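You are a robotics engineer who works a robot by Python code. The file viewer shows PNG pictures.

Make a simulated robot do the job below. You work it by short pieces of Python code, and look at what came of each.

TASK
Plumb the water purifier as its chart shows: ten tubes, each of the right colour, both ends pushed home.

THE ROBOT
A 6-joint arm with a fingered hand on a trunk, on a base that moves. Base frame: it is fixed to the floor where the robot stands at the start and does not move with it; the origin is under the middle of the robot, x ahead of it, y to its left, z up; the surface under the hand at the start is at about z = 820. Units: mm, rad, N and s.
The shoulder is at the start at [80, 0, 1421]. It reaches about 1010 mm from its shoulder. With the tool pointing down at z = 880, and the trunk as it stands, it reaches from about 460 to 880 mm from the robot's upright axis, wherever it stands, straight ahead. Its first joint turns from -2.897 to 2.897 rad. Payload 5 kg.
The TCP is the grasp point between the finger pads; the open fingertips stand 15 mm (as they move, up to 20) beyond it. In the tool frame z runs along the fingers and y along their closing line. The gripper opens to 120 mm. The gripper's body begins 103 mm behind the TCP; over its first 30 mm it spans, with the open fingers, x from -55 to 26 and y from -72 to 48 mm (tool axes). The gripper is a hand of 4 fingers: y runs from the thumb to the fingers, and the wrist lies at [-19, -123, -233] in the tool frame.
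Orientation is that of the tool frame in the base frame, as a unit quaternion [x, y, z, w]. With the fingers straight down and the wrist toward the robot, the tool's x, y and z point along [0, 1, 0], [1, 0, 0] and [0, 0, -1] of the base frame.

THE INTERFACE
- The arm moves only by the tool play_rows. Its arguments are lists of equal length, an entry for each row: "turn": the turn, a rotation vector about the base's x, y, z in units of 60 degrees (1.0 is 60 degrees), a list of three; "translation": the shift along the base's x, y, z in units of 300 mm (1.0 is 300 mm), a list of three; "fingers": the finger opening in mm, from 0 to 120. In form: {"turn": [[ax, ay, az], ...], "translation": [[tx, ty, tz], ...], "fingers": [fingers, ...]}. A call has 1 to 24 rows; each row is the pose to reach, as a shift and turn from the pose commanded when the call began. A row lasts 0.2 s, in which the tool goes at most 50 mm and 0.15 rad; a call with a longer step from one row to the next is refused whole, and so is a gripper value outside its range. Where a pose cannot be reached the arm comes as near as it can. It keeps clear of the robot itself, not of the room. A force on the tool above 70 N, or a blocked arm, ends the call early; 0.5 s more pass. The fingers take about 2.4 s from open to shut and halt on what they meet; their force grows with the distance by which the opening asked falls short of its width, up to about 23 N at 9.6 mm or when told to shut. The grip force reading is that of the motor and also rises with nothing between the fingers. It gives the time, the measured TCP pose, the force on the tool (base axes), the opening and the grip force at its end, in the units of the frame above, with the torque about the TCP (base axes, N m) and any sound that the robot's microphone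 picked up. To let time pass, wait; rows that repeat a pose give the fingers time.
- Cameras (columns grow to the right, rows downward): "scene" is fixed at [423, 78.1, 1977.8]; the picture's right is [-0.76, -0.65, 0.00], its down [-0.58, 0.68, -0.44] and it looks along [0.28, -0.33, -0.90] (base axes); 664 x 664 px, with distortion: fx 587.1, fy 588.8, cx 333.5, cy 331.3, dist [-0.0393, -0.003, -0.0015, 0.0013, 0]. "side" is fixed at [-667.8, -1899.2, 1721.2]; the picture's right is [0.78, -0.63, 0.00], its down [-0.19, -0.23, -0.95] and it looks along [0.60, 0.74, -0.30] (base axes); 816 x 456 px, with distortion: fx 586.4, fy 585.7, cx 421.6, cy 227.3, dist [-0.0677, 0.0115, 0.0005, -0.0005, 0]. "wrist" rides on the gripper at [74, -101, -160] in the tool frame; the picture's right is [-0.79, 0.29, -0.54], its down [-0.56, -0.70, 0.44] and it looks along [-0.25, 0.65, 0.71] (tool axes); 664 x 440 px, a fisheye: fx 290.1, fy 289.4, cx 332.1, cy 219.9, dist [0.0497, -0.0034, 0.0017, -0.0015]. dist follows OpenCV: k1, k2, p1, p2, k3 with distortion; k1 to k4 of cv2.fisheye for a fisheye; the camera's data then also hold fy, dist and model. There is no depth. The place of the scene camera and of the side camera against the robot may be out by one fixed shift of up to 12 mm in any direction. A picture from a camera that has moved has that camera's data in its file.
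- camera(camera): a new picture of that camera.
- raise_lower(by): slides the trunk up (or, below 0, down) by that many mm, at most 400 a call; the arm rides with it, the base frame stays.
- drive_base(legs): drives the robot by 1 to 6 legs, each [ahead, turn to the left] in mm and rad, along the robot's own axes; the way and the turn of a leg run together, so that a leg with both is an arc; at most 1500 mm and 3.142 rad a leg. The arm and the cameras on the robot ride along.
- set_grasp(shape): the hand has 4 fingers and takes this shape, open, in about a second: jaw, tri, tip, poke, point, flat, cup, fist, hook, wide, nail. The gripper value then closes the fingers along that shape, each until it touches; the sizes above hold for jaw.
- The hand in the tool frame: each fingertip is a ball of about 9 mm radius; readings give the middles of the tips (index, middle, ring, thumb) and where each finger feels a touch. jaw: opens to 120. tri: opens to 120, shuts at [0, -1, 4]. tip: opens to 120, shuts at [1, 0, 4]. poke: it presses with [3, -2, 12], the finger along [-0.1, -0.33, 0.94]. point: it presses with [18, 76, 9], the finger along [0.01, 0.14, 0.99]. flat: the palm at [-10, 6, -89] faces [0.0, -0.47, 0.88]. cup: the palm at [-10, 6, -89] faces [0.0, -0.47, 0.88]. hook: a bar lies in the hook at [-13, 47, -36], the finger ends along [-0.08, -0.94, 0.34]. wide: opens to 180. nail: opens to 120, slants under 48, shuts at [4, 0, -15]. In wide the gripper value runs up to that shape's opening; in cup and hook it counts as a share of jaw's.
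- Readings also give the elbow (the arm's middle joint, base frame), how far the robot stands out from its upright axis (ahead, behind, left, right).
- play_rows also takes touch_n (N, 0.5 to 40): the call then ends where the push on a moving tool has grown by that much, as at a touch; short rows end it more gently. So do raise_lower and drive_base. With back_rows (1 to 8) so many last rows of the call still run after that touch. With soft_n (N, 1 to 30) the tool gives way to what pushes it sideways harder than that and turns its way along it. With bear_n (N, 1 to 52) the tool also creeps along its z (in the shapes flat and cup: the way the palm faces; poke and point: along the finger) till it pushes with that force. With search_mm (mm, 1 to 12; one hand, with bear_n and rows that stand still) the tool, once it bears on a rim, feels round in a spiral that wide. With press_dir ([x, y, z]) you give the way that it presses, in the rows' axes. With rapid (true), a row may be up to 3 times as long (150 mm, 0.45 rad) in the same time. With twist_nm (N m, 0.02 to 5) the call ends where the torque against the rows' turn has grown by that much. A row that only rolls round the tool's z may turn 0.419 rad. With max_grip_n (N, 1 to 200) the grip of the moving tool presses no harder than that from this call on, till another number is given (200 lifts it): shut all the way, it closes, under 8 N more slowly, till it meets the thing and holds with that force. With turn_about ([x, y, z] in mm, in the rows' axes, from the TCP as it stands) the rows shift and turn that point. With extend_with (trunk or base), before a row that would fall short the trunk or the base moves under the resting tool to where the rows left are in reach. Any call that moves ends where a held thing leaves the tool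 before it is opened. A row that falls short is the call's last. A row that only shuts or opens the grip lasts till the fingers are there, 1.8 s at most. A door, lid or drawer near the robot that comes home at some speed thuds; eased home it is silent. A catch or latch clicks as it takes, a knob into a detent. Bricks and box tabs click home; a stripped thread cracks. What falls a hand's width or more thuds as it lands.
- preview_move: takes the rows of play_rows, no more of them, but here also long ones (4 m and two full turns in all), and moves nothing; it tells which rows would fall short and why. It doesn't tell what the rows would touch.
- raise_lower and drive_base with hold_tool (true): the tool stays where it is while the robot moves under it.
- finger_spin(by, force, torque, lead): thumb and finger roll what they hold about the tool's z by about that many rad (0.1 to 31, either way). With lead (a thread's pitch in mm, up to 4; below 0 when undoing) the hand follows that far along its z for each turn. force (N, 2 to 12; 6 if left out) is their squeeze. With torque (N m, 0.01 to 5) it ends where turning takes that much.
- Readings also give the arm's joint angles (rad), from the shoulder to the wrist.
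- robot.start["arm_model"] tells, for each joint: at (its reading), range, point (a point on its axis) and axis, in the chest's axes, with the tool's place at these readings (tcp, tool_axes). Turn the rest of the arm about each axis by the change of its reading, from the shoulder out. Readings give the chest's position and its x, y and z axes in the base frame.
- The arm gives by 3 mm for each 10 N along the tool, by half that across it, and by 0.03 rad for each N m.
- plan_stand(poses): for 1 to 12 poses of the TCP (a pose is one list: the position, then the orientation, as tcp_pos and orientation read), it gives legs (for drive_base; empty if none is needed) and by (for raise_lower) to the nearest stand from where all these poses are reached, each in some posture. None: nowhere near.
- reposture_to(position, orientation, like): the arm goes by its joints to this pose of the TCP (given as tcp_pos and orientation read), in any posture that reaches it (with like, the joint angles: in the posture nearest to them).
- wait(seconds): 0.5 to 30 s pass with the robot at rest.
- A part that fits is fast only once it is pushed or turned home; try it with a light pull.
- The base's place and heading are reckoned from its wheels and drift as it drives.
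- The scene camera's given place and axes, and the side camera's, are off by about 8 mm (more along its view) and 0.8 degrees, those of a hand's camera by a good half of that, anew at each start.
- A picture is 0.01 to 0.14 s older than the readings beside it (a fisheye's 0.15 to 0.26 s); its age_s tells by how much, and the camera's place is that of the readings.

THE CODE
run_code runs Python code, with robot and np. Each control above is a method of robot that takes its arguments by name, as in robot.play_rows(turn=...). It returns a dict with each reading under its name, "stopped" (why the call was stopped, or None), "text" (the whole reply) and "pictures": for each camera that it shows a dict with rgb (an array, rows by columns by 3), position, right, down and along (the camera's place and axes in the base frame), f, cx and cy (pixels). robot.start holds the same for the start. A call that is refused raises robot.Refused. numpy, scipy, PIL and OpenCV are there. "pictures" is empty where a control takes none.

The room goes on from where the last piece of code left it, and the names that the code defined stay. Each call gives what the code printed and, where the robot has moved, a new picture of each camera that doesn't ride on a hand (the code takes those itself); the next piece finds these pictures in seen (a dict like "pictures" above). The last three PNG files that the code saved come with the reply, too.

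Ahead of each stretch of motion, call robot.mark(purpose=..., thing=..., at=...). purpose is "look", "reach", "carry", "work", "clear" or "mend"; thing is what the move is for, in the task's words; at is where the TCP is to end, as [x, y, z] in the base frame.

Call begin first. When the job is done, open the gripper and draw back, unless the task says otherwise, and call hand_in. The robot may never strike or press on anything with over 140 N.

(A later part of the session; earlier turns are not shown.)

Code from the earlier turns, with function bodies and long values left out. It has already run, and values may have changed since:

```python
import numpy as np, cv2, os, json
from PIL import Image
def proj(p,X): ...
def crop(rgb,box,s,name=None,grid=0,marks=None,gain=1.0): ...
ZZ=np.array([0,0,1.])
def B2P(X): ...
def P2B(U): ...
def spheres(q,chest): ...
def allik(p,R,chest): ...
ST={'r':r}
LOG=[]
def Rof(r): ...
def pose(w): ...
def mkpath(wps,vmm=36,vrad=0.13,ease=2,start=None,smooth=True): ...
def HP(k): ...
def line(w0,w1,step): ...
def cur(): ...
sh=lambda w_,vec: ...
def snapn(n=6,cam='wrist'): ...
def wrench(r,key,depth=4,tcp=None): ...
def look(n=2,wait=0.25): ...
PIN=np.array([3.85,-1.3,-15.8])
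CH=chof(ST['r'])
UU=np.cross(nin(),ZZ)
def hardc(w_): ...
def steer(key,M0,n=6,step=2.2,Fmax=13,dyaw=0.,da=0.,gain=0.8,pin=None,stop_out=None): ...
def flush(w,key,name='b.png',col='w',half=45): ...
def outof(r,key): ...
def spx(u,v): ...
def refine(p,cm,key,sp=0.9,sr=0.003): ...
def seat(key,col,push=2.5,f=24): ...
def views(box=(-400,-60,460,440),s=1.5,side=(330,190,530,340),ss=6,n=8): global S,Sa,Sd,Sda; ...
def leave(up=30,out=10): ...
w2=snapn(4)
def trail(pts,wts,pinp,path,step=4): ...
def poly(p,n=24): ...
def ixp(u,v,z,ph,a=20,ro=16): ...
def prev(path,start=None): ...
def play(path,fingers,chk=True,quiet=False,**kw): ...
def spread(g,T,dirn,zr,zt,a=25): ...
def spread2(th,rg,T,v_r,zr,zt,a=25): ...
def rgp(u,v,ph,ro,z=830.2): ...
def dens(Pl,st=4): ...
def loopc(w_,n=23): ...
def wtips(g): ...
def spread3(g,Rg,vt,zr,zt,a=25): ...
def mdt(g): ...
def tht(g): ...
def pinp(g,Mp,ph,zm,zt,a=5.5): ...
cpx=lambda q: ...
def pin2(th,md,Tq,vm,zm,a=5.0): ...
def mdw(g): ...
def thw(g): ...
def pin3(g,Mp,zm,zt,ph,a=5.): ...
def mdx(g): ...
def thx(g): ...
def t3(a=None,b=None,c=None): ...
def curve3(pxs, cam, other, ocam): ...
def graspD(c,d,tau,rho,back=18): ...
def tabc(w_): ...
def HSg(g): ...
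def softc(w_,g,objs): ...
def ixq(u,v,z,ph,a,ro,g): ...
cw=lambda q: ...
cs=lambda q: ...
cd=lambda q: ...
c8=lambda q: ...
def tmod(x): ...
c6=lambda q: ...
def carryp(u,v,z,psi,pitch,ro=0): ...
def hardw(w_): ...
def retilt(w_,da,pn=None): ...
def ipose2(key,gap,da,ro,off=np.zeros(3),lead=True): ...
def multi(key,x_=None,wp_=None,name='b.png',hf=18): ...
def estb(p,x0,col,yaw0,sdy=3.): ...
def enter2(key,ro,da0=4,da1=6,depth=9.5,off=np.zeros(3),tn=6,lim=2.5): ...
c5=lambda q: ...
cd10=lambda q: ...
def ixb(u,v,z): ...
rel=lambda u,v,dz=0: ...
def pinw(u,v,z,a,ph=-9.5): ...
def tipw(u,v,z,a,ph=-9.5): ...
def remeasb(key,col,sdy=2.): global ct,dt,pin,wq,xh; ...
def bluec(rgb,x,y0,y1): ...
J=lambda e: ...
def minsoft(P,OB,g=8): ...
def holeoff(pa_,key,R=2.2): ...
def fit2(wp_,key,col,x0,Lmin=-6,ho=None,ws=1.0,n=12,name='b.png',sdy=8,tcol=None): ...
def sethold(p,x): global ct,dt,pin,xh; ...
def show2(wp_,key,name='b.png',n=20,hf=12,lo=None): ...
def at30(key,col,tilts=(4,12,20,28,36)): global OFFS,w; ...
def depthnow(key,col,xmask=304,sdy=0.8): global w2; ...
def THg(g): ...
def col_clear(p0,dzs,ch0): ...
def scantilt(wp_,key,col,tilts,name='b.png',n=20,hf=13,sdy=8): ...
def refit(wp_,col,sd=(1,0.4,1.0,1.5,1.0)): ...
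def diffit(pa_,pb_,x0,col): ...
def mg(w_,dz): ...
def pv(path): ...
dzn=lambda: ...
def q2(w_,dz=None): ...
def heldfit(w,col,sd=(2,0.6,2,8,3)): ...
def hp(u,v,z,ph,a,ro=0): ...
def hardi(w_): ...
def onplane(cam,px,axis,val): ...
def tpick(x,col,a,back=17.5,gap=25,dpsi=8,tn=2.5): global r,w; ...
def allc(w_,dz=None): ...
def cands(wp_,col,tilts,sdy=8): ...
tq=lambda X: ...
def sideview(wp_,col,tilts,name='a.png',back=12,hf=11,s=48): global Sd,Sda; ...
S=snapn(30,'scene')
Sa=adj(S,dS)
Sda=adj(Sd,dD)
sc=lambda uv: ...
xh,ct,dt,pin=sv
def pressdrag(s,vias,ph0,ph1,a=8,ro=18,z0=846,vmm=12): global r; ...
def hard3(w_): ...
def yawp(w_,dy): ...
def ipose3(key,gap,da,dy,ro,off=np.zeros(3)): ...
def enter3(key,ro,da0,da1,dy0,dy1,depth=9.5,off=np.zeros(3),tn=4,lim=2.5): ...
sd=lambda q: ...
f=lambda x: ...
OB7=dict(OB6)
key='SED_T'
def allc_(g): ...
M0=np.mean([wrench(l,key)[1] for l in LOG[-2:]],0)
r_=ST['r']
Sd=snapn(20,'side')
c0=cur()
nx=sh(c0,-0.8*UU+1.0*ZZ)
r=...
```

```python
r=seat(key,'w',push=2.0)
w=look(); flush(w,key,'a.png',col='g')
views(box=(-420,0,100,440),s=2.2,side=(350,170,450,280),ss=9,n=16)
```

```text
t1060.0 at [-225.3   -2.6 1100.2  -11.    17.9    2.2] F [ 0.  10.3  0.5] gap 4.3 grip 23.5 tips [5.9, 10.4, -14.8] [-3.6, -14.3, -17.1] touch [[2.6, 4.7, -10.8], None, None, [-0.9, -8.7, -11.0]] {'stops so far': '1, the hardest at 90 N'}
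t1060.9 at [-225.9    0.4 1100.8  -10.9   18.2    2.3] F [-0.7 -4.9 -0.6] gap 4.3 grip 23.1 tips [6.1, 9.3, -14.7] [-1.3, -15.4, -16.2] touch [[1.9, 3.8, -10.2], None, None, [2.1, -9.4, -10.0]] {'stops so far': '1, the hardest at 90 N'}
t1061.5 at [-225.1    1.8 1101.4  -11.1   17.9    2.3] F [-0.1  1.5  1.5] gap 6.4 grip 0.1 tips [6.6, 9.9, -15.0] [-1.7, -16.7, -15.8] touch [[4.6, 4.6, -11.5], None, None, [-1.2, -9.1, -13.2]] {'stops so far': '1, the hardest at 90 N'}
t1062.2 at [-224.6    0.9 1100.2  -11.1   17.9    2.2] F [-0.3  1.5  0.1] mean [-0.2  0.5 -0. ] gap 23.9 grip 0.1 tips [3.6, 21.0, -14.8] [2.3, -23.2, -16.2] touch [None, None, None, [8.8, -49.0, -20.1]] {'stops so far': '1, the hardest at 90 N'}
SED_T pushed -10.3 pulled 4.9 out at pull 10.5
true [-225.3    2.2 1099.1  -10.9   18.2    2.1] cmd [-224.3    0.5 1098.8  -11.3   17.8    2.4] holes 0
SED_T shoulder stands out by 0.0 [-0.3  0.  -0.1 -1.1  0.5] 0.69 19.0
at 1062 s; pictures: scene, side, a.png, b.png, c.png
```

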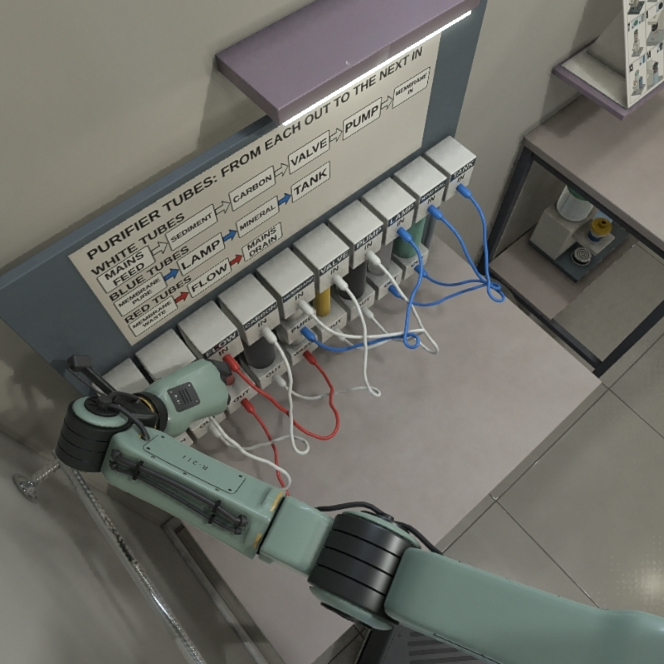

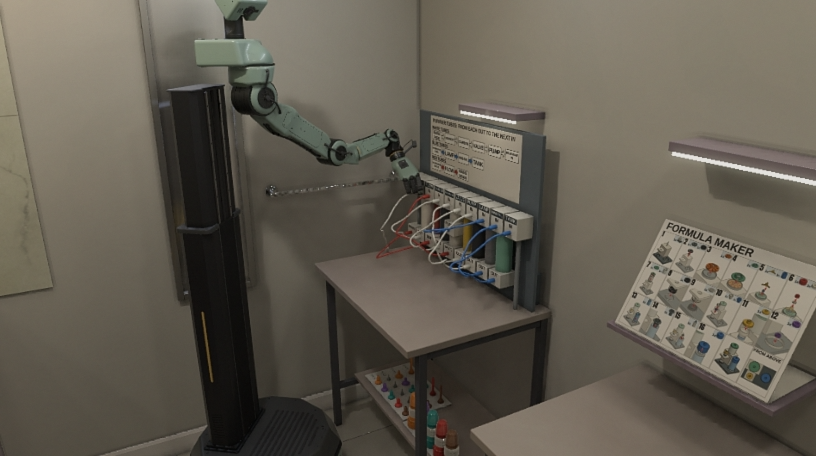

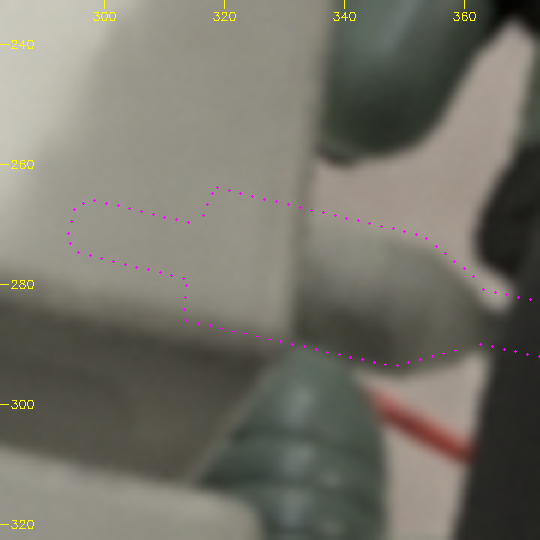

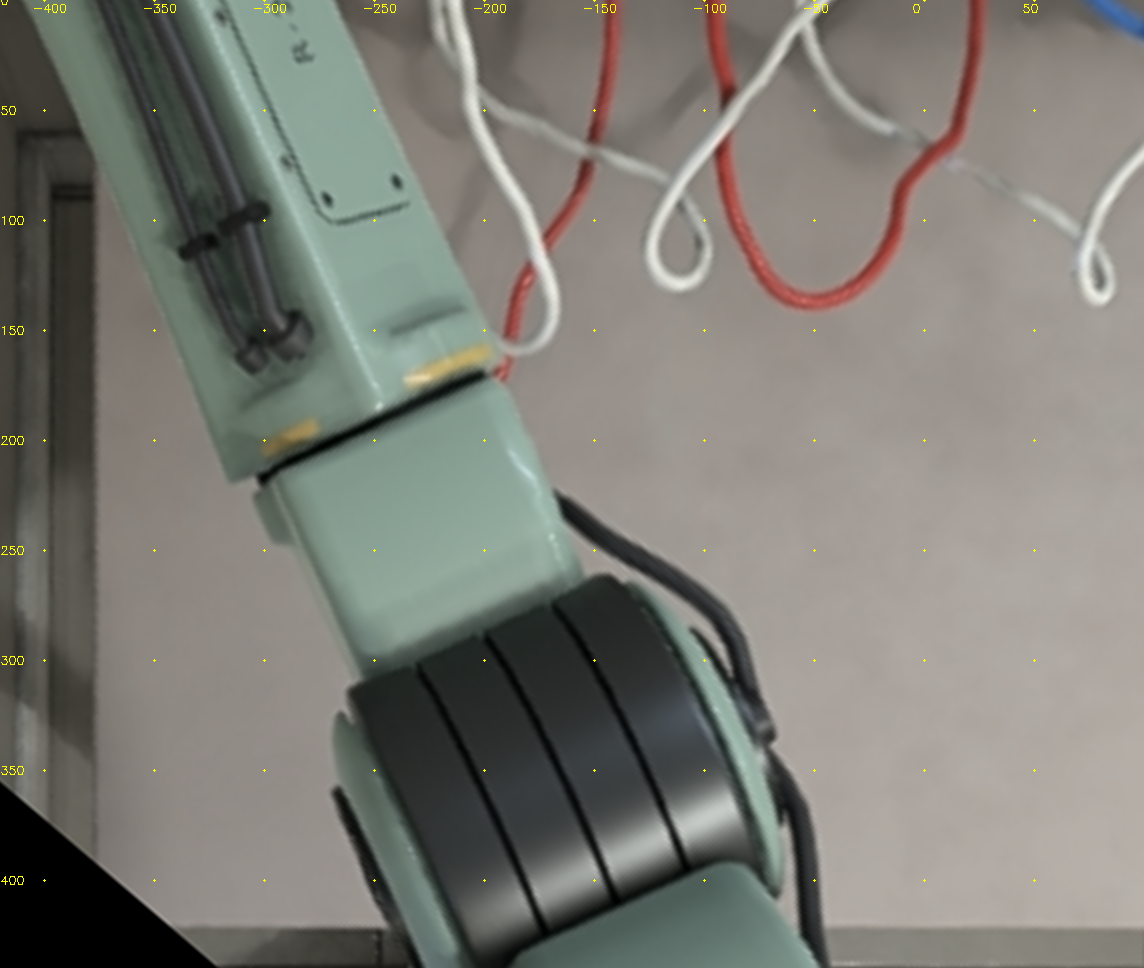

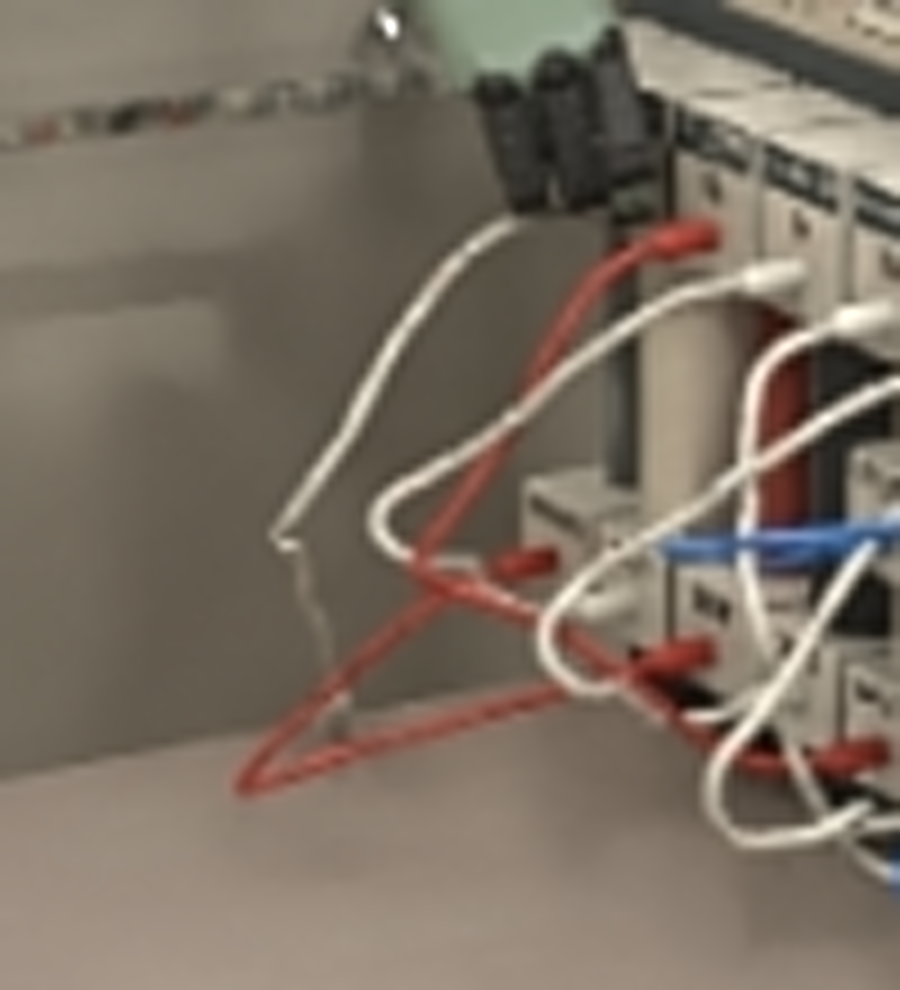

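```python
def sp(x,y,box=(350,170),s=9): return (box[0]+x/s-0.5, box[1]+y/s-0.5)
for nm,(x_,y_) in dict(tip=(340,742),rear=(338,695),mid=(310,600),knee=(292,545),bend=(278,535)).items():
    px=sp(x_,y_); print(nm,px,[onplane(Sda,px,2,z).round(0).tolist() for z in (823,840,870,900,930,960)])
# bend from scene
for z in (900,930,960,990):
    X=P2B(np.array([-185,160,828.])); px=proj(Sa,X)[0]; print(z,onplane(Sa,px,2,z).round(0))
print(np.round(OB7['R2'][::8]))
Image.fromarray(crop(S['rgb'],(120,380,330,580),5,gain=1.5)).save('a.png')
```

```text
tip (387.27777777777777, 251.94444444444446) [[-333.0, 96.0, 823.0], [-292.0, 116.0, 840.0], [-219.0, 151.0, 870.0], [-147.0, 186.0, 900.0], [-75.0, 221.0, 930.0], [-3.0, 257.0, 960.0]]
rear (387.05555555555554, 246.72222222222223) [[-394.0, 66.0, 823.0], [-352.0, 87.0, 840.0], [-277.0, 123.0, 870.0], [-203.0, 159.0, 900.0], [-129.0, 196.0, 930.0], [-54.0, 232.0, 960.0]]
mid (383.94444444444446, 236.16666666666669) [[-533.0, 14.0, 823.0], [-488.0, 36.0, 840.0], [-409.0, 74.0, 870.0], [-330.0, 111.0, 900.0], [-252.0, 149.0, 930.0], [-173.0, 187.0, 960.0]]
knee (381.94444444444446, 230.05555555555554) [[-621.0, -18.0, 823.0], [-575.0, 4.0, 840.0], [-493.0, 43.0, 870.0], [-411.0, 82.0, 900.0], [-329.0, 121.0, 930.0], [-248.0, 160.0, 960.0]]
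bend (380.3888888888889, 228.94444444444446) [[-640.0, -19.0, 823.0], [-594.0, 3.0, 840.0], [-511.0, 42.0, 870.0], [-429.0, 81.0, 900.0], [-346.0, 120.0, 930.0], [-264.0, 159.0, 960.0]]
900 [-190.  175.  900.]
930 [-193.  181.  930.]
960 [-195.  188.  960.]
990 [-197.  194.  990.]
[[-151.    0.  910.]
 [-151.   29.  909.]
 [-154.   55.  904.]
 [-160.   85.  895.]
 [-168.  110.  887.]
 [-183.  137.  877.]
 [-193.  160.  868.]
 [-203.  188.  857.]
 [-221.  202.  851.]
 [-245.  196.  854.]
 [-262.  177.  862.]
 [-275.  150.  871.]
 [-286.  126.  880.]
 [-292.   97.  889.]
 [-299.   68.  899.]
 [-303.   42.  906.]
 [-305.   12.  909.]]
at 1062 s; pictures: a.png
```

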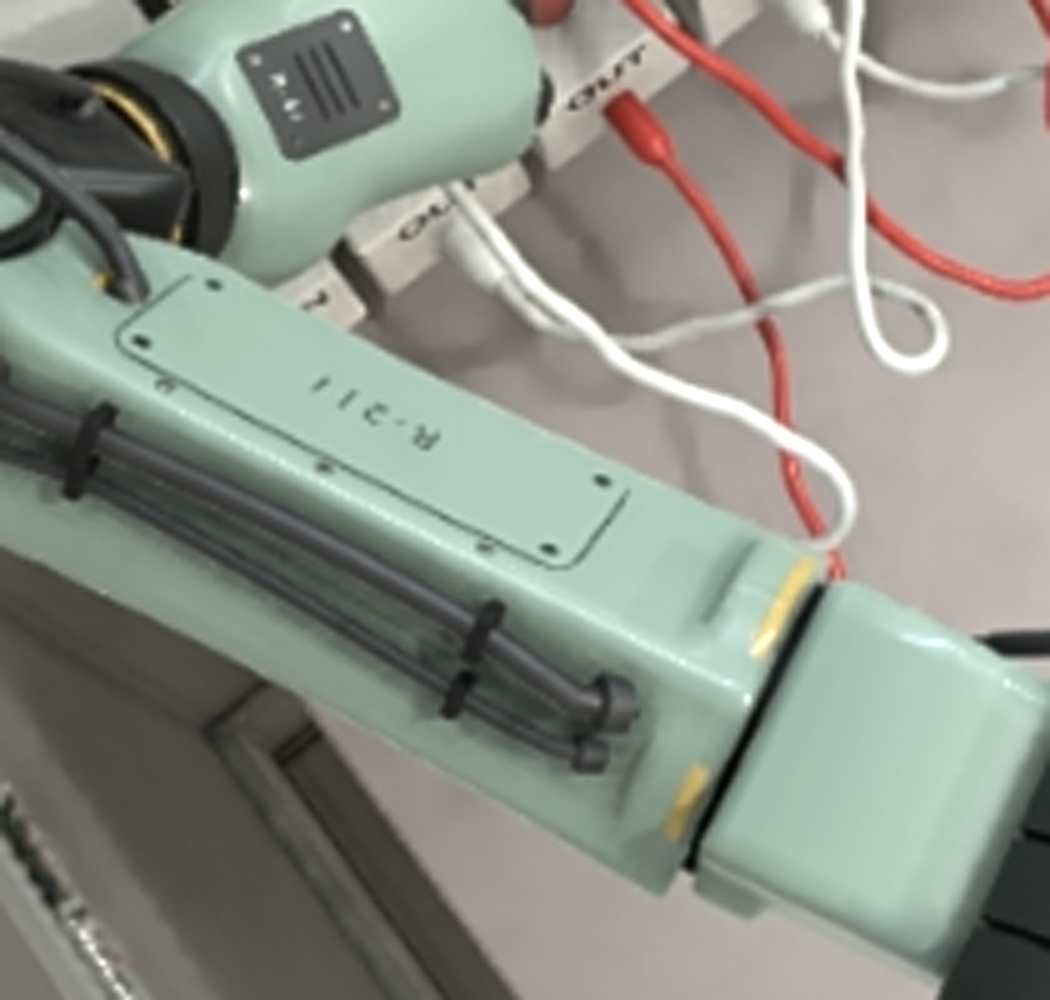

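```python
OBY=dict(OB7); OBY['Y']=dens([(-228,25,1110),(-222,60,1097),(-205,130,1042),(-195,192,985),(-260,146,928),(-310,107,857),(-333,96,823)])
print(B2P(S['position']))
c0=cur(); L0=leave(18,12)+[0,0,0,2,5,0]
for E in ([-190,245,1065,90,8,0],[-180,240,1070,100,5,5],[-190,240,1060,110,0,5]):
    P=mkpath([L0,[-218,75,1150,10,20,2],[-205,180,1125,55,14,2],E],vmm=34,vrad=0.13,ease=2)
    s=pv(P); print(E,s[:25],len(P),minsoft(P[3:],OBY,24),round(min(q2(p) for p in P),2),min(allc(p)[0] for p in P[3:]),[round(float(hardc(p))) for p in P[:5]])
    ch=CH+[0,0,dzn()]; q=allik(*pose(np.array(E,float)),ch); S_=spheres(q,ch)
    for T in ((-325,100,840),(-290,120,885),(-250,150,935)):
        a_=P2B(np.array(T,float)); d_=S['position']-a_; d_/=np.linalg.norm(d_); V=S_[:,:3]-a_; D=np.linalg.norm(V-np.outer(V@d_,d_),axis=1)-S_[:,3]; print('   sight',T,round(D.min()),D.argmin())
```

```text
[-270.6   386.01 1977.8 ]
[-190, 245, 1065, 90, 8, 0] every row is in reach
fin 17 49 -0.05 61 [29, 49, 72, 86, 99]
   sight (-325, 100, 840) 111 19
   sight (-290, 120, 885) 85 25
   sight (-250, 150, 935) 52 25
[-180, 240, 1070, 100, 5, 5] every row is in reach
fin 18 50 0.05 62 [29, 50, 73, 88, 101]
   sight (-325, 100, 840) 107 19
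   sight (-290, 120, 885) 81 25
   sight (-250, 150, 935) 49 25
[-190, 240, 1060, 110, 0, 5] every row is in reach
fin 20 50 0.05 61 [29, 49, 72, 87, 100]
   sight (-325, 100, 840) 85 25
   sight (-290, 120, 885) 58 25
   sight (-250, 150, 935) 25 25
at 1062 s; pictures: scene, side
```

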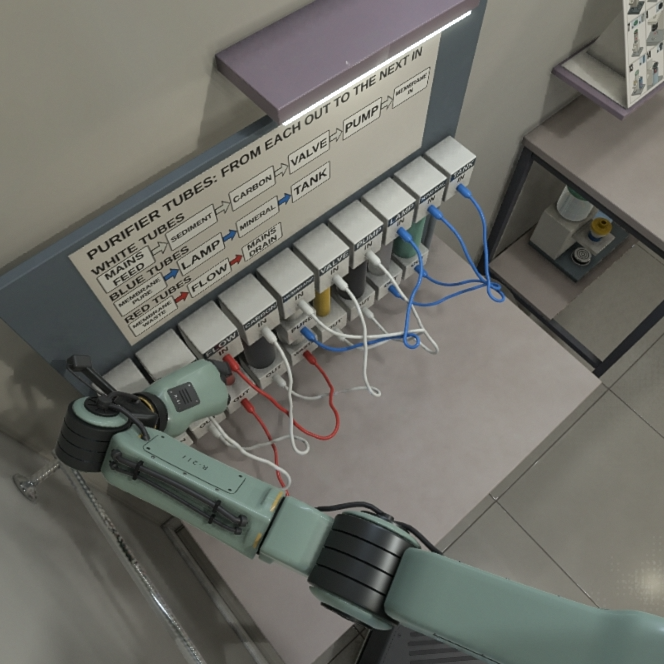

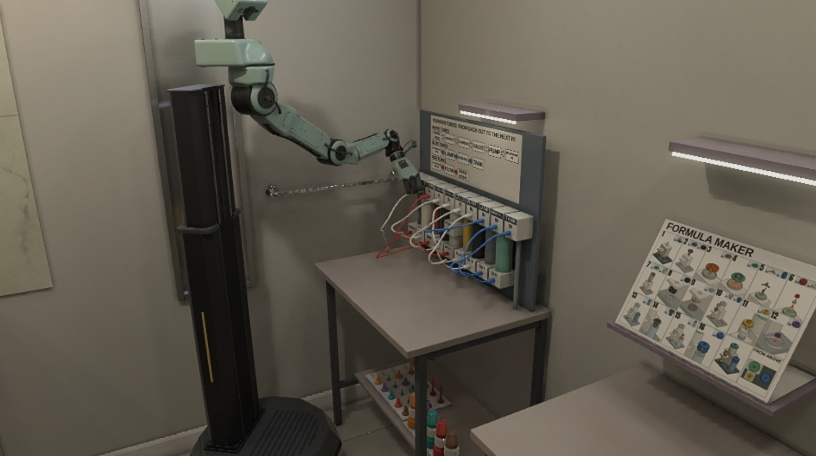

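```python
E=[-200,235,1060,88,5,0]
P=mkpath([L0,[-218,75,1150,10,20,2],[-208,175,1125,55,12,2],E],vmm=34,vrad=0.13,ease=2)
s=pv(P); print(s[:25],len(P),minsoft(P[3:],OBY,24),round(min(q2(p) for p in P),2),min(allc(p)[0] for p in P[3:])); assert s.startswith('every')
robot.mark(purpose="clear", thing="last white tube's first plug", at=[float(v) for v in pose(P[3])[0]])
robot.mark(purpose="reach", thing="last white tube's free end", at=[float(v) for v in pose(P[-1])[0]])
r=play(P,24,chk=False)
w=look(4); ST['cmd']=w['true'].copy()
views(box=(-420,0,0,380),s=2.6,side=(350,170,450,280),ss=9,n=16)
Image.fromarray(crop(w['rgb'],(150,0,480,300),4,gain=1.6)).save('a.png')
```

```text
every row is in reach
fin 16 51 -0.02 62
t1065.9 at [-200.4  234.6 1062.3   88.1    5.1   -0.2] F [ 0.4 -0.1  0.6] gap 23.4 grip 0.1 tips [3.6, 20.7, -14.4] [2.9, -22.4, -18.0] {'stops so far': '1, the hardest at 90 N'}
true [-199.9  234.4 1061.9   88.2    5.2   -0.4] cmd [-200.  235. 1060.   88.    5.    0.] holes 1
at 1066 s; pictures: scene, side, b.png, c.png, a.png
```

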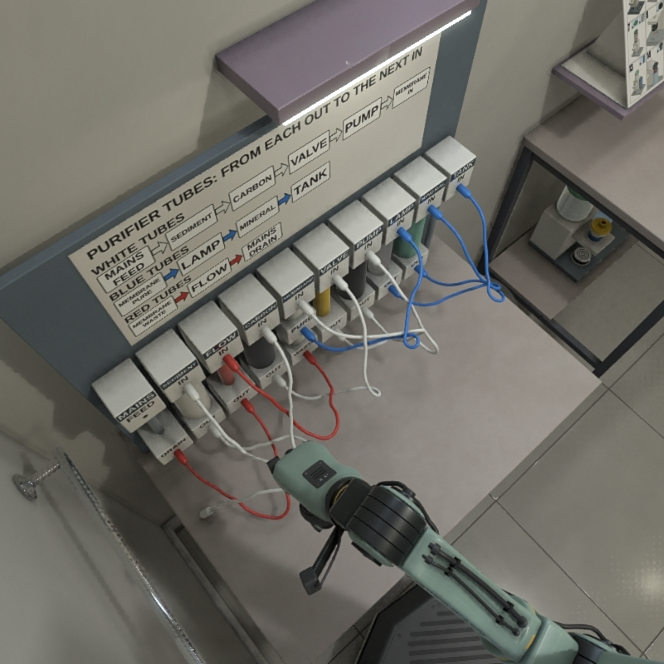

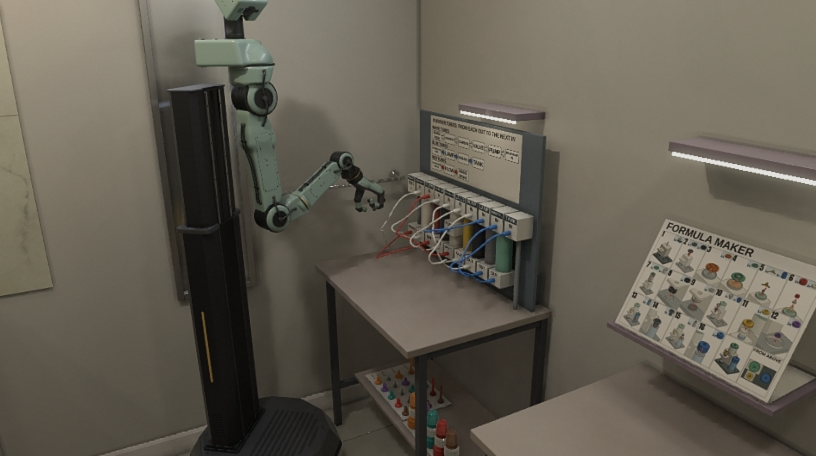

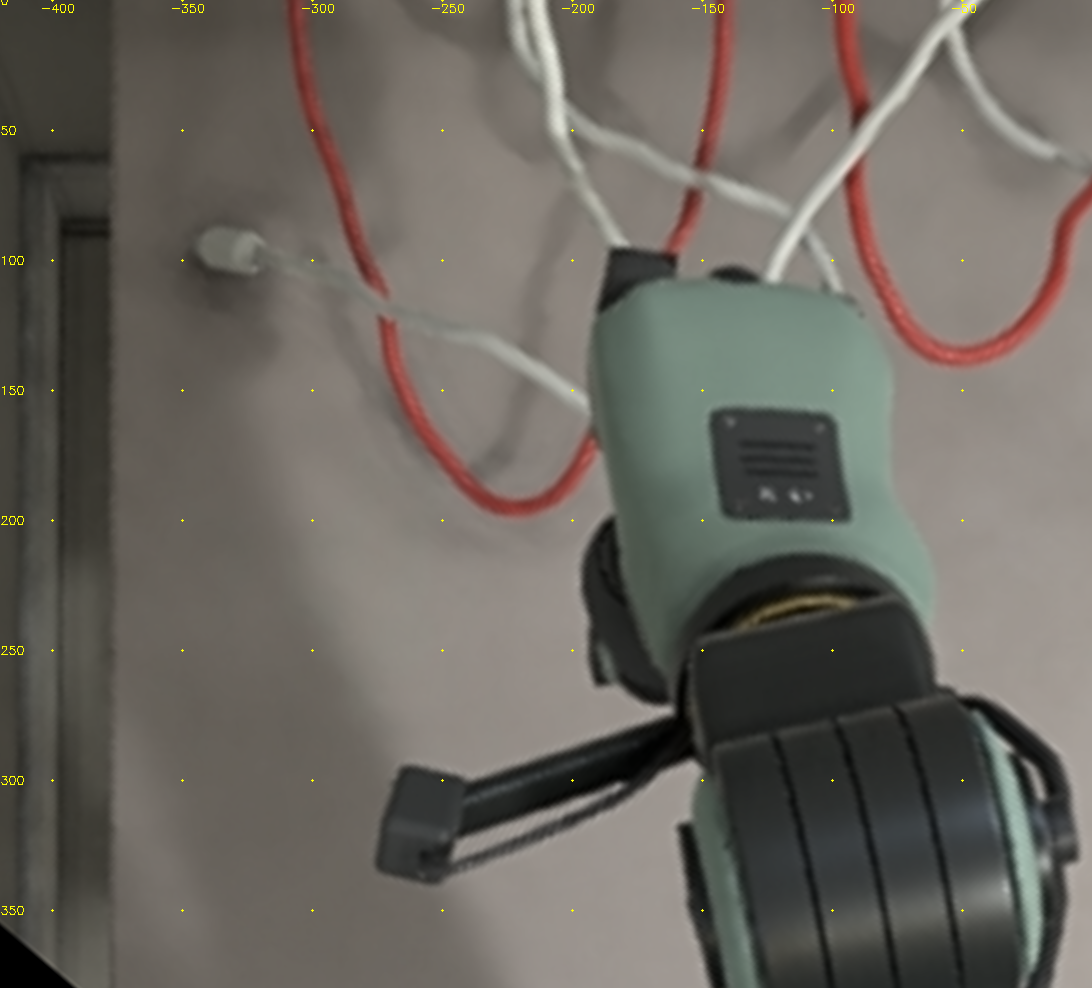

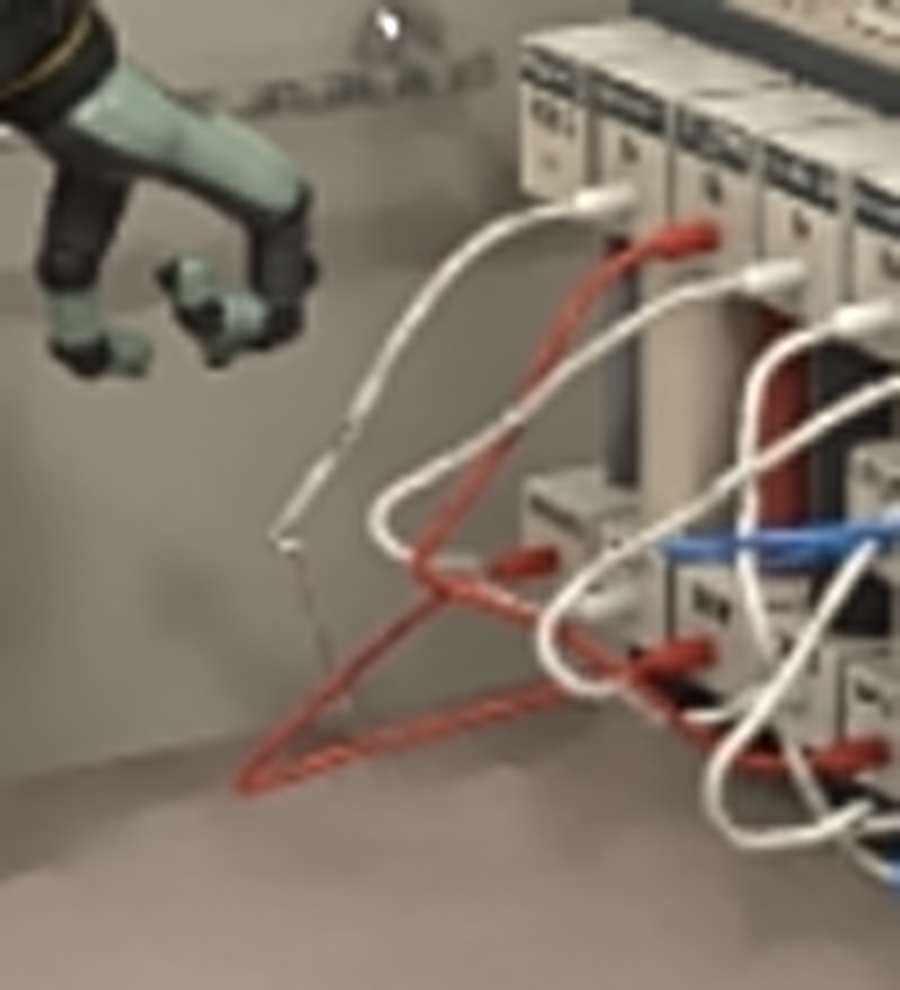

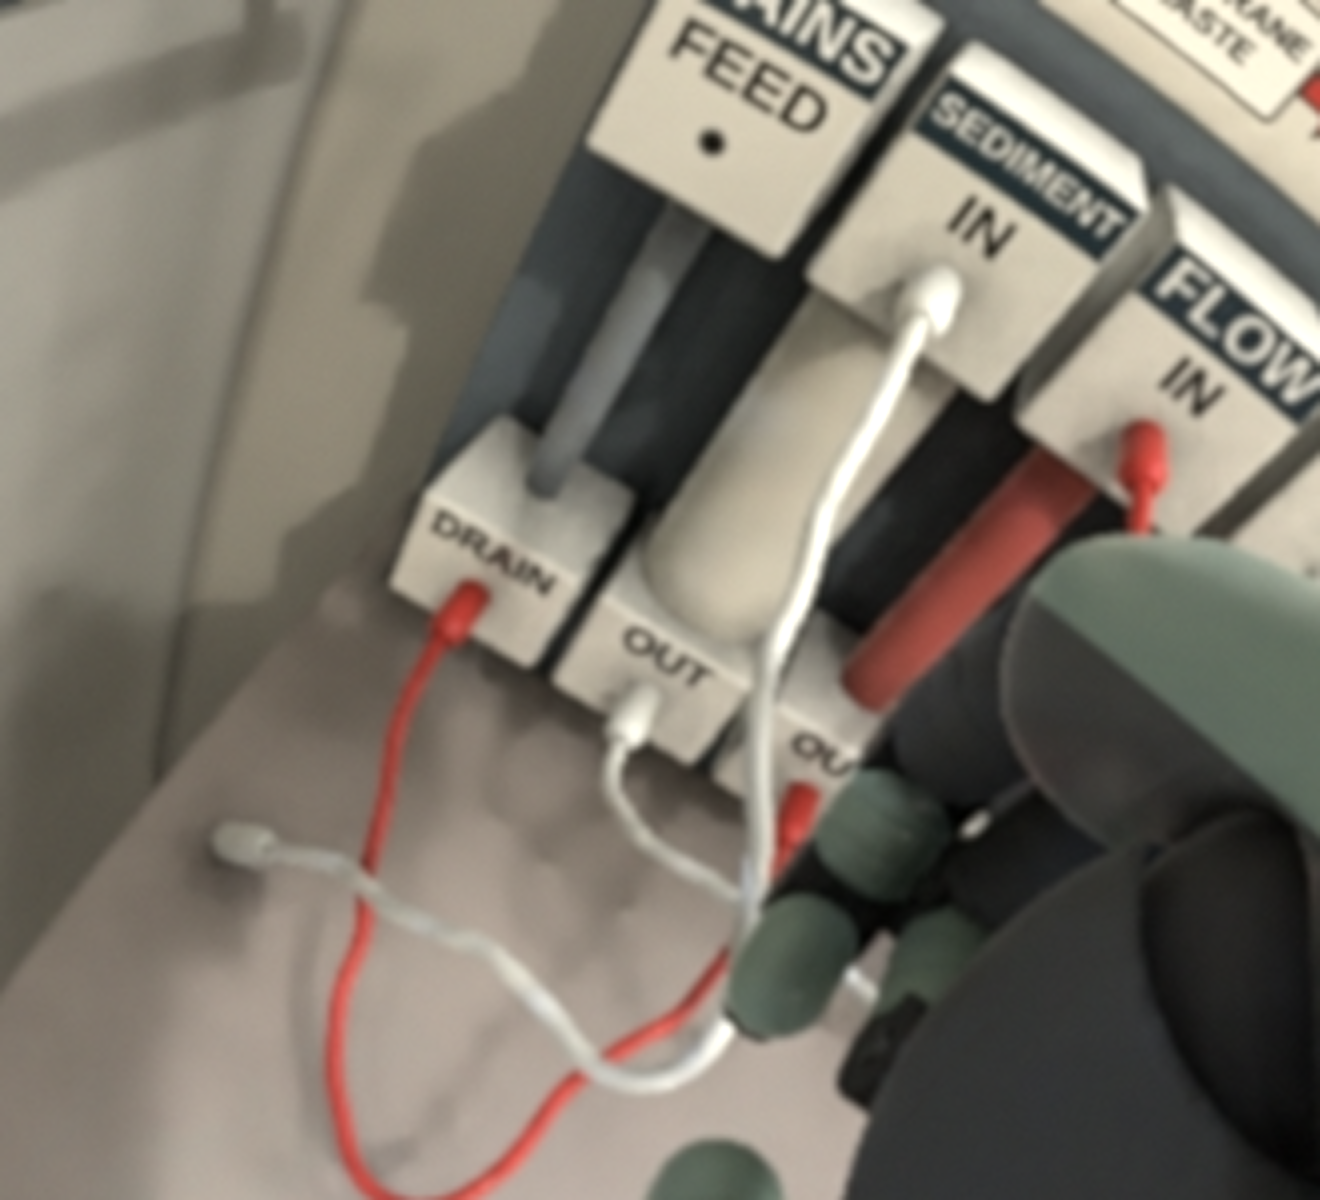

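```python
from scipy.optimize import least_squares
def tv(p,s,u0=-420,v0=0): return proj(Sa,P2B(np.array([u0+p[0]/s,v0+p[1]/s,828.])))[0]
Wp=np.array([(935,300),(905,370),(850,470),(820,550),(775,650),(760,780),(755,900),(735,1020),(700,1065),(650,1085),(600,1065),(540,1000),(480,945),(420,920),(370,885),(330,862),(275,852),(240,843),(215,840)])/4+[150-.5,-.5]
Sp=np.array([proj(Sa,P2B(np.array([-227.7,10,1110.])))[0]]+[tv(p,2.6) for p in [(540,0),(550,60),(555,130),(580,180),(620,240)]]+[tv(p,2.2) for p in [(548,280),(553,325),(530,347),(505,345)]]+[tv(p,2.6) for p in [(540,375),(490,342),(440,330),(385,308),(330,282),(265,255),(240,250),(200,248)]])
Dp=np.array([sp(*p) for p in [(600,203),(520,212),(470,247),(420,305),(380,370),(345,430),(310,485),(278,535),(292,545),(305,590),(325,650),(338,695),(340,742)]])
def dpoly(Q,L):
    A=L[:-1];B=L[1:];D=B-A; t=np.clip(((Q[:,None]-A)*D).sum(2)/(D*D).sum(1),0,1); return np.linalg.norm(Q[:,None]-A-t[...,None]*D,axis=2).min(1)
Y0=dens([(-228,20,1110),(-222,60,1097),(-205,130,1042),(-185,185,985),(-205,188,970),(-250,150,935),(-315,110,862),(-335,100,826)],1); Y0=Y0[np.linspace(0,len(Y0)-1,30).astype(int)]
def res(x):
    Y=x.reshape(-1,3); X=P2B(Y); L=np.linalg.norm(np.diff(Y,axis=0),axis=1); o=[]
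    for cam,Pp,k in ((w['cam'],Wp,1),(Sa,Sp,1.5),(Sda,Dp,2)):
        Q=proj(cam,X); o+=[k*dpoly(Q,Pp),k*dpoly(Pp[:-1],Q)]
    return np.concatenate(o+[0.5*(L-L.mean()),0.06*np.diff(Y,2,axis=0).ravel(),(Y[0]-[-227.7,15,1110])*0.3,(proj(Sda,X[-1])[0]-Dp[-1])])
Y=least_squares(res,Y0.ravel(),max_nfev=80).x.reshape(-1,3); print(Y.round(0),np.linalg.norm(np.diff(Y,axis=0),axis=1).sum()); print(np.sqrt((res(Y.ravel())**2).mean()))
OBY['Y']=dens(Y)
```

```text
[[-228.   10. 1111.]
 [-228.   28. 1110.]
 [-228.   45. 1110.]
 [-227.   62. 1105.]
 [-227.   77. 1096.]
 [-226.   90. 1086.]
 [-223.  104. 1075.]
 [-221.  116. 1062.]
 [-215.  128. 1053.]
 [-207.  138. 1042.]
 [-198.  149. 1033.]
 [-193.  163. 1025.]
 [-187.  175. 1015.]
 [-185.  186. 1003.]
 [-193.  192.  991.]
 [-205.  188.  982.]
 [-219.  179.  978.]
 [-229.  169.  968.]
 [-242.  161.  961.]
 [-253.  156.  951.]
 [-264.  149.  939.]
 [-276.  142.  930.]
 [-286.  134.  918.]
 [-295.  127.  906.]
 [-302.  121.  892.]
 [-309.  114.  878.]
 [-316.  108.  864.]
 [-324.  102.  850.]
 [-335.   97.  838.]
 [-343.   93.  823.]] 490.05107612994834
0.3964055818536332
at 1066 s; pictures: none, as the robot has not moved
```

```python
O3={'R2':OB7['R2'],'Y1':dens(Y[:14]),'X':OB7['X']}
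def ydot(g,d):
    R=pose(g)[1]; D=P2B(np.array(d)*100.)-P2B(np.zeros(3)); D/=np.linalg.norm(D); l=R.T@D; return round(np.degrees(np.arctan2(l[2],l[0]))),round(np.degrees(np.arcsin(l[1])))
for i in (21,22,23):
  d=Y[i+1]-Y[i-1]
  for ph,a,ro in ((80,-12,-12),(90,-12,-15),(90,-20,-15),(100,-15,-22),(90,-5,-15)):
    g=hp(*Y[i],ph,a,ro); O3['Y2']=dens(Y[14:i-1])
    print(i,ph,a,ro,ydot(g,d),softc(g,24,O3),'|',hard3(g),allc_(g),mg(g,130),round(q2(g),2))
```

```text
21 80 -12 -12 (31, 11) R2:40(23) Y1:25(11) X:58(16) Y2:4(21) tab 92 hard 31 | front 129(10) wall 85 bar 31 other 178 (31, 12, 5)  0.90j4 0.21
21 90 -12 -15 (35, 15) R2:40(23) Y1:26(11) X:61(20) Y2:7(21) tab 90 hard 61 | front 133(11) wall 106 bar 61 other 185 (61, 12, 5)  1.08j4 0.14
21 90 -20 -15 (27, 15) R2:40(23) Y1:35(11) X:65(16) Y2:9(21) tab 90 hard 33 | front 135(9) wall 89 bar 33 other 184 (33, 12, 5)  0.98j4 0.19
21 100 -15 -22 (39, 16) R2:39(14) Y1:29(11) X:68(20) Y2:6(22) tab 85 hard 89 | front 140(11) wall 127 bar 89 other 196 (89, 12, 5)  1.13j2 0.07
21 90 -5 -15 (42, 15) R2:40(23) Y1:20(11) X:55(20) Y2:2(22) tab 89 hard 87 | front 130(10) wall 124 bar 87 other 185 (87, 12, 5)  1.10j2 0.1
22 80 -12 -12 (38, 10) R2:25(23) Y1:40(11) X:56(20) Y2:5(21) tab 80 hard 25 | front 119(9) wall 75 bar 25 other 170 (25, 12, 5)  0.93j4 0.25
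22 90 -12 -15 (43, 14) R2:25(23) Y1:40(11) X:57(20) Y2:5(22) tab 78 hard 54 | front 125(9) wall 97 bar 54 other 177 (54, 12, 5)  1.10j4 0.17
22 90 -20 -15 (35, 14) R2:25(23) Y1:48(11) X:64(20) Y2:10(21) tab 79 hard 28 | front 123(9) wall 79 bar 28 other 176 (28, 12, 5)  1.00j4 0.22
22 100 -15 -22 (46, 13) R2:25(14) Y1:42(11) X:64(20) Y2:3(22) tab 74 hard 84 | front 135(11) wall 117 bar 84 other 188 (84, 12, 5)  1.21j2 0.1
22 90 -5 -15 (50, 14) R2:25(23) Y1:35(11) X:52(20) Y2:-1(22) tab 78 hard 79 | front 124(11) wall 114 bar 79 other 177 (79, 12, 5)  1.18j2 0.14
23 80 -12 -12 (45, 8) R2:10(23) Y1:55(11) X:53(20) Y2:5(21) tab 68 hard 21 | front 107(9) wall 66 bar 21 other 163 (21, 12, 5)  0.96j4 0.29
23 90 -12 -15 (49, 11) R2:11(23) Y1:56(11) X:55(20) Y2:3(22) tab 66 hard 50 | front 114(9) wall 88 bar 50 other 170 (50, 12, 5)  1.13j4 0.21
23 90 -20 -15 (41, 11) R2:11(23) Y1:63(11) X:61(20) Y2:8(19) tab 66 hard 27 | front 112(9) wall 70 bar 27 other 169 (27, 12, 5)  1.03j4 0.26
23 100 -15 -22 (51, 9) R2:12(24) Y1:57(11) X:62(20) Y2:1(22) tab 61 hard 82 | front 126(9) wall 108 bar 82 other 181 (80, 25, 1)  1.23j2 0.14
23 90 -5 -15 (56, 11) R2:11(23) Y1:47(8) X:50(20) Y2:-2(22) tab 65 hard 75 | front 115(9) wall 105 bar 75 other 170 (72, 25, 1)  1.22j4 0.17
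at 1066 s; pictures: none, as the robot has not moved
```

```python
Cp=(Y[21]+Y[22])/2
Gc=hp(*Cp,90,-12,-14); Rg=pose(Gc)[1]; Hc=sh(Gc,-36*Rg[:,2])
P=mkpath([[-262,222,1035,90,-2,-6],sh(Gc,-75*Rg[:,2]),Hc],vmm=24,vrad=0.1,ease=2)
s=pv(P); print(s[:25],len(P),round(min(q2(p) for p in P),2))
O4={'R2':OB7['R2'],'Y':OBY['Y'],'X':OB7['X']}
for p in list(P)+list(line(Hc,Gc,12)): print(p.round(0),softc(p,24,O4),allc(p))
```

```text
every row is in reach
fin 10 -0.02
[-207.  233. 1059.   88.    4.   -1.] R2:195(16) Y:48(16) X:84(20) tab 243 hard 154 (99, 22, 0)
[-221.  229. 1052.   89.    3.   -2.] R2:191(16) Y:46(16) X:87(20) tab 236 hard 133 (99, 22, 0)
[-240.  222. 1041.   89.    0.   -4.] R2:182(16) Y:46(15) X:94(20) tab 224 hard 101 (99, 22, 0)
[-257.  211. 1029.   90.   -3.   -7.] R2:166(16) Y:44(20) X:103(20) tab 210 hard 70 (70, 10, 5)
[-271.  196. 1016.   90.   -5.   -9.] R2:149(16) Y:35(20) X:110(20) tab 195 hard 42 (42, 10, 5)
[-278.  179. 1002.   90.   -8.  -11.] R2:131(16) Y:29(20) X:114(21) tab 179 hard 24 (24, 10, 5)
[-283.  163.  986.   90.  -10.  -13.] R2:111(16) Y:29(20) X:116(21) tab 162 hard 21 (21, 10, 5)
[-284.  150.  966.   90.  -12.  -14.] R2:89(16) Y:32(11) X:103(16) tab 141 hard 35 (35, 10, 5)
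[-283.  144.  952.   90.  -12.  -14.] R2:74(23) Y:23(24) X:92(16) tab 126 hard 44 (44, 12, 5)
[-281.  142.  944.   90.  -12.  -14.] R2:66(23) Y:18(24) X:87(16) tab 119 hard 45 (45, 12, 5)
[-279.  140.  936.   90.  -12.  -14.] R2:58(23) Y:12(24) X:81(20) tab 110 hard 47 (47, 12, 5)
[-277.  137.  927.   90.  -12.  -14.] R2:49(23) Y:7(24) X:73(20) tab 102 hard 50 (50, 12, 5)
[-276.  135.  919.   90.  -12.  -14.] R2:41(23) Y:5(24) X:66(20) tab 93 hard 53 (53, 12, 5)
[-274.  133.  910.   90.  -12.  -14.] R2:32(23) Y:6(22) X:58(20) tab 85 hard 56 (56, 12, 5)
at 1066 s; pictures: scene, side
```

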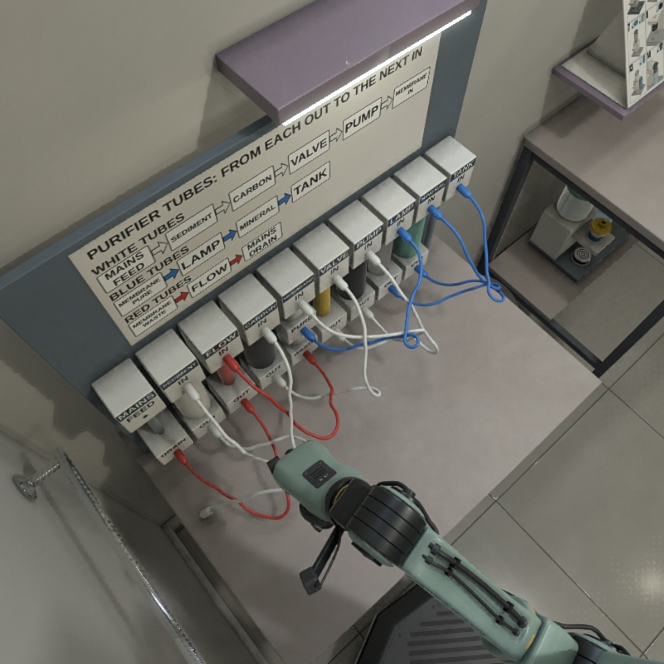

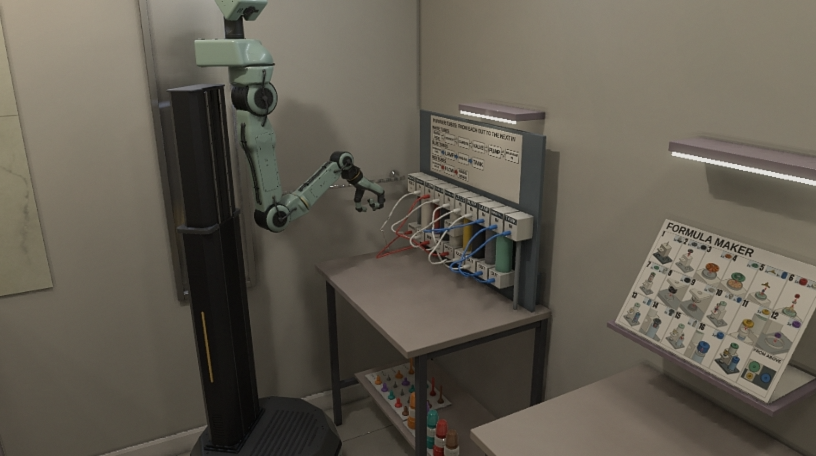

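```python
P=mkpath([[-252,218,1022,90,5,-6],[-274,160,975,90,-2,-12],Hc],vmm=24,vrad=0.08,ease=2)
s=pv(P); print(s[:25],len(P),round(min(q2(p) for p in P),2))
for p in P: print(p.round(0),softc(p,24,O4),allc(p))
assert s.startswith('every') and min(allc(p)[0] for p in P)>=40 and minsoft(P,O4,24)>=12
robot.mark(purpose="reach", thing="last white tube's free leg", at=[float(v) for v in pose(Gc)[0]])
r=play(P,24,chk=False)
w1=w; w=look(4); ST['cmd']=w['true'].copy()
im=crop(w['rgb'],(220,140,440,360),5,gain=1.6).copy()
for q in proj(w['cam'],P2B(Y)): cv2.circle(im,tuple(((q-[220,140]+.5)*5).round().astype(int).tolist()),3,(255,0,255),-1)
Image.fromarray(im).save('a.png')
```

```text
every row is in reach
fin 10 -0.03
[-206.  232. 1057.   88.    5.   -1.] R2:194(16) Y:46(16) X:81(20) tab 242 hard 157 (99, 22, 0)
[-217.  228. 1048.   89.    5.   -2.] R2:186(16) Y:41(16) X:80(20) tab 232 hard 141 (99, 22, 0)
[-234.  220. 1034.   89.    5.   -4.] R2:176(16) Y:37(15) X:80(20) tab 216 hard 118 (99, 22, 0)
[-248.  209. 1019.   90.    4.   -6.] R2:158(16) Y:30(20) X:83(20) tab 200 hard 95 (95, 10, 5)
[-260.  196. 1004.   90.    2.   -8.] R2:139(16) Y:19(20) X:88(21) tab 184 hard 75 (75, 10, 5)
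[-267.  179.  990.   90.    0.  -10.] R2:121(16) Y:13(20) X:91(21) tab 168 hard 59 (59, 10, 5)
[-273.  163.  974.   90.   -3.  -12.] R2:101(16) Y:21(11) X:97(21) tab 151 hard 47 (47, 10, 5)
[-278.  151.  958.   90.   -8.  -13.] R2:82(16) Y:19(11) X:93(16) tab 134 hard 46 (46, 10, 5)
[-280.  144.  949.   90.  -11.  -14.] R2:71(23) Y:20(24) X:89(16) tab 124 hard 52 (52, 10, 5)
[-281.  142.  944.   90.  -12.  -14.] R2:66(23) Y:18(24) X:87(16) tab 119 hard 45 (45, 12, 5)
t1068.3 at [-280.6  142.5  943.4   90.1  -11.6  -13.6] F [ 0.5 -0.5  0.8] gap 23.4 grip 0.2 tips [3.6, 20.7, -14.4] [2.9, -22.4, -18.0] {'stops so far': '1, the hardest at 90 N'}
true [-281.9  144.8  944.4   90.3  -11.5  -13.7] cmd [-281.2  141.7  944.4   90.   -12.   -14. ] holes 1
at 1068 s; pictures: scene, side, a.png
```

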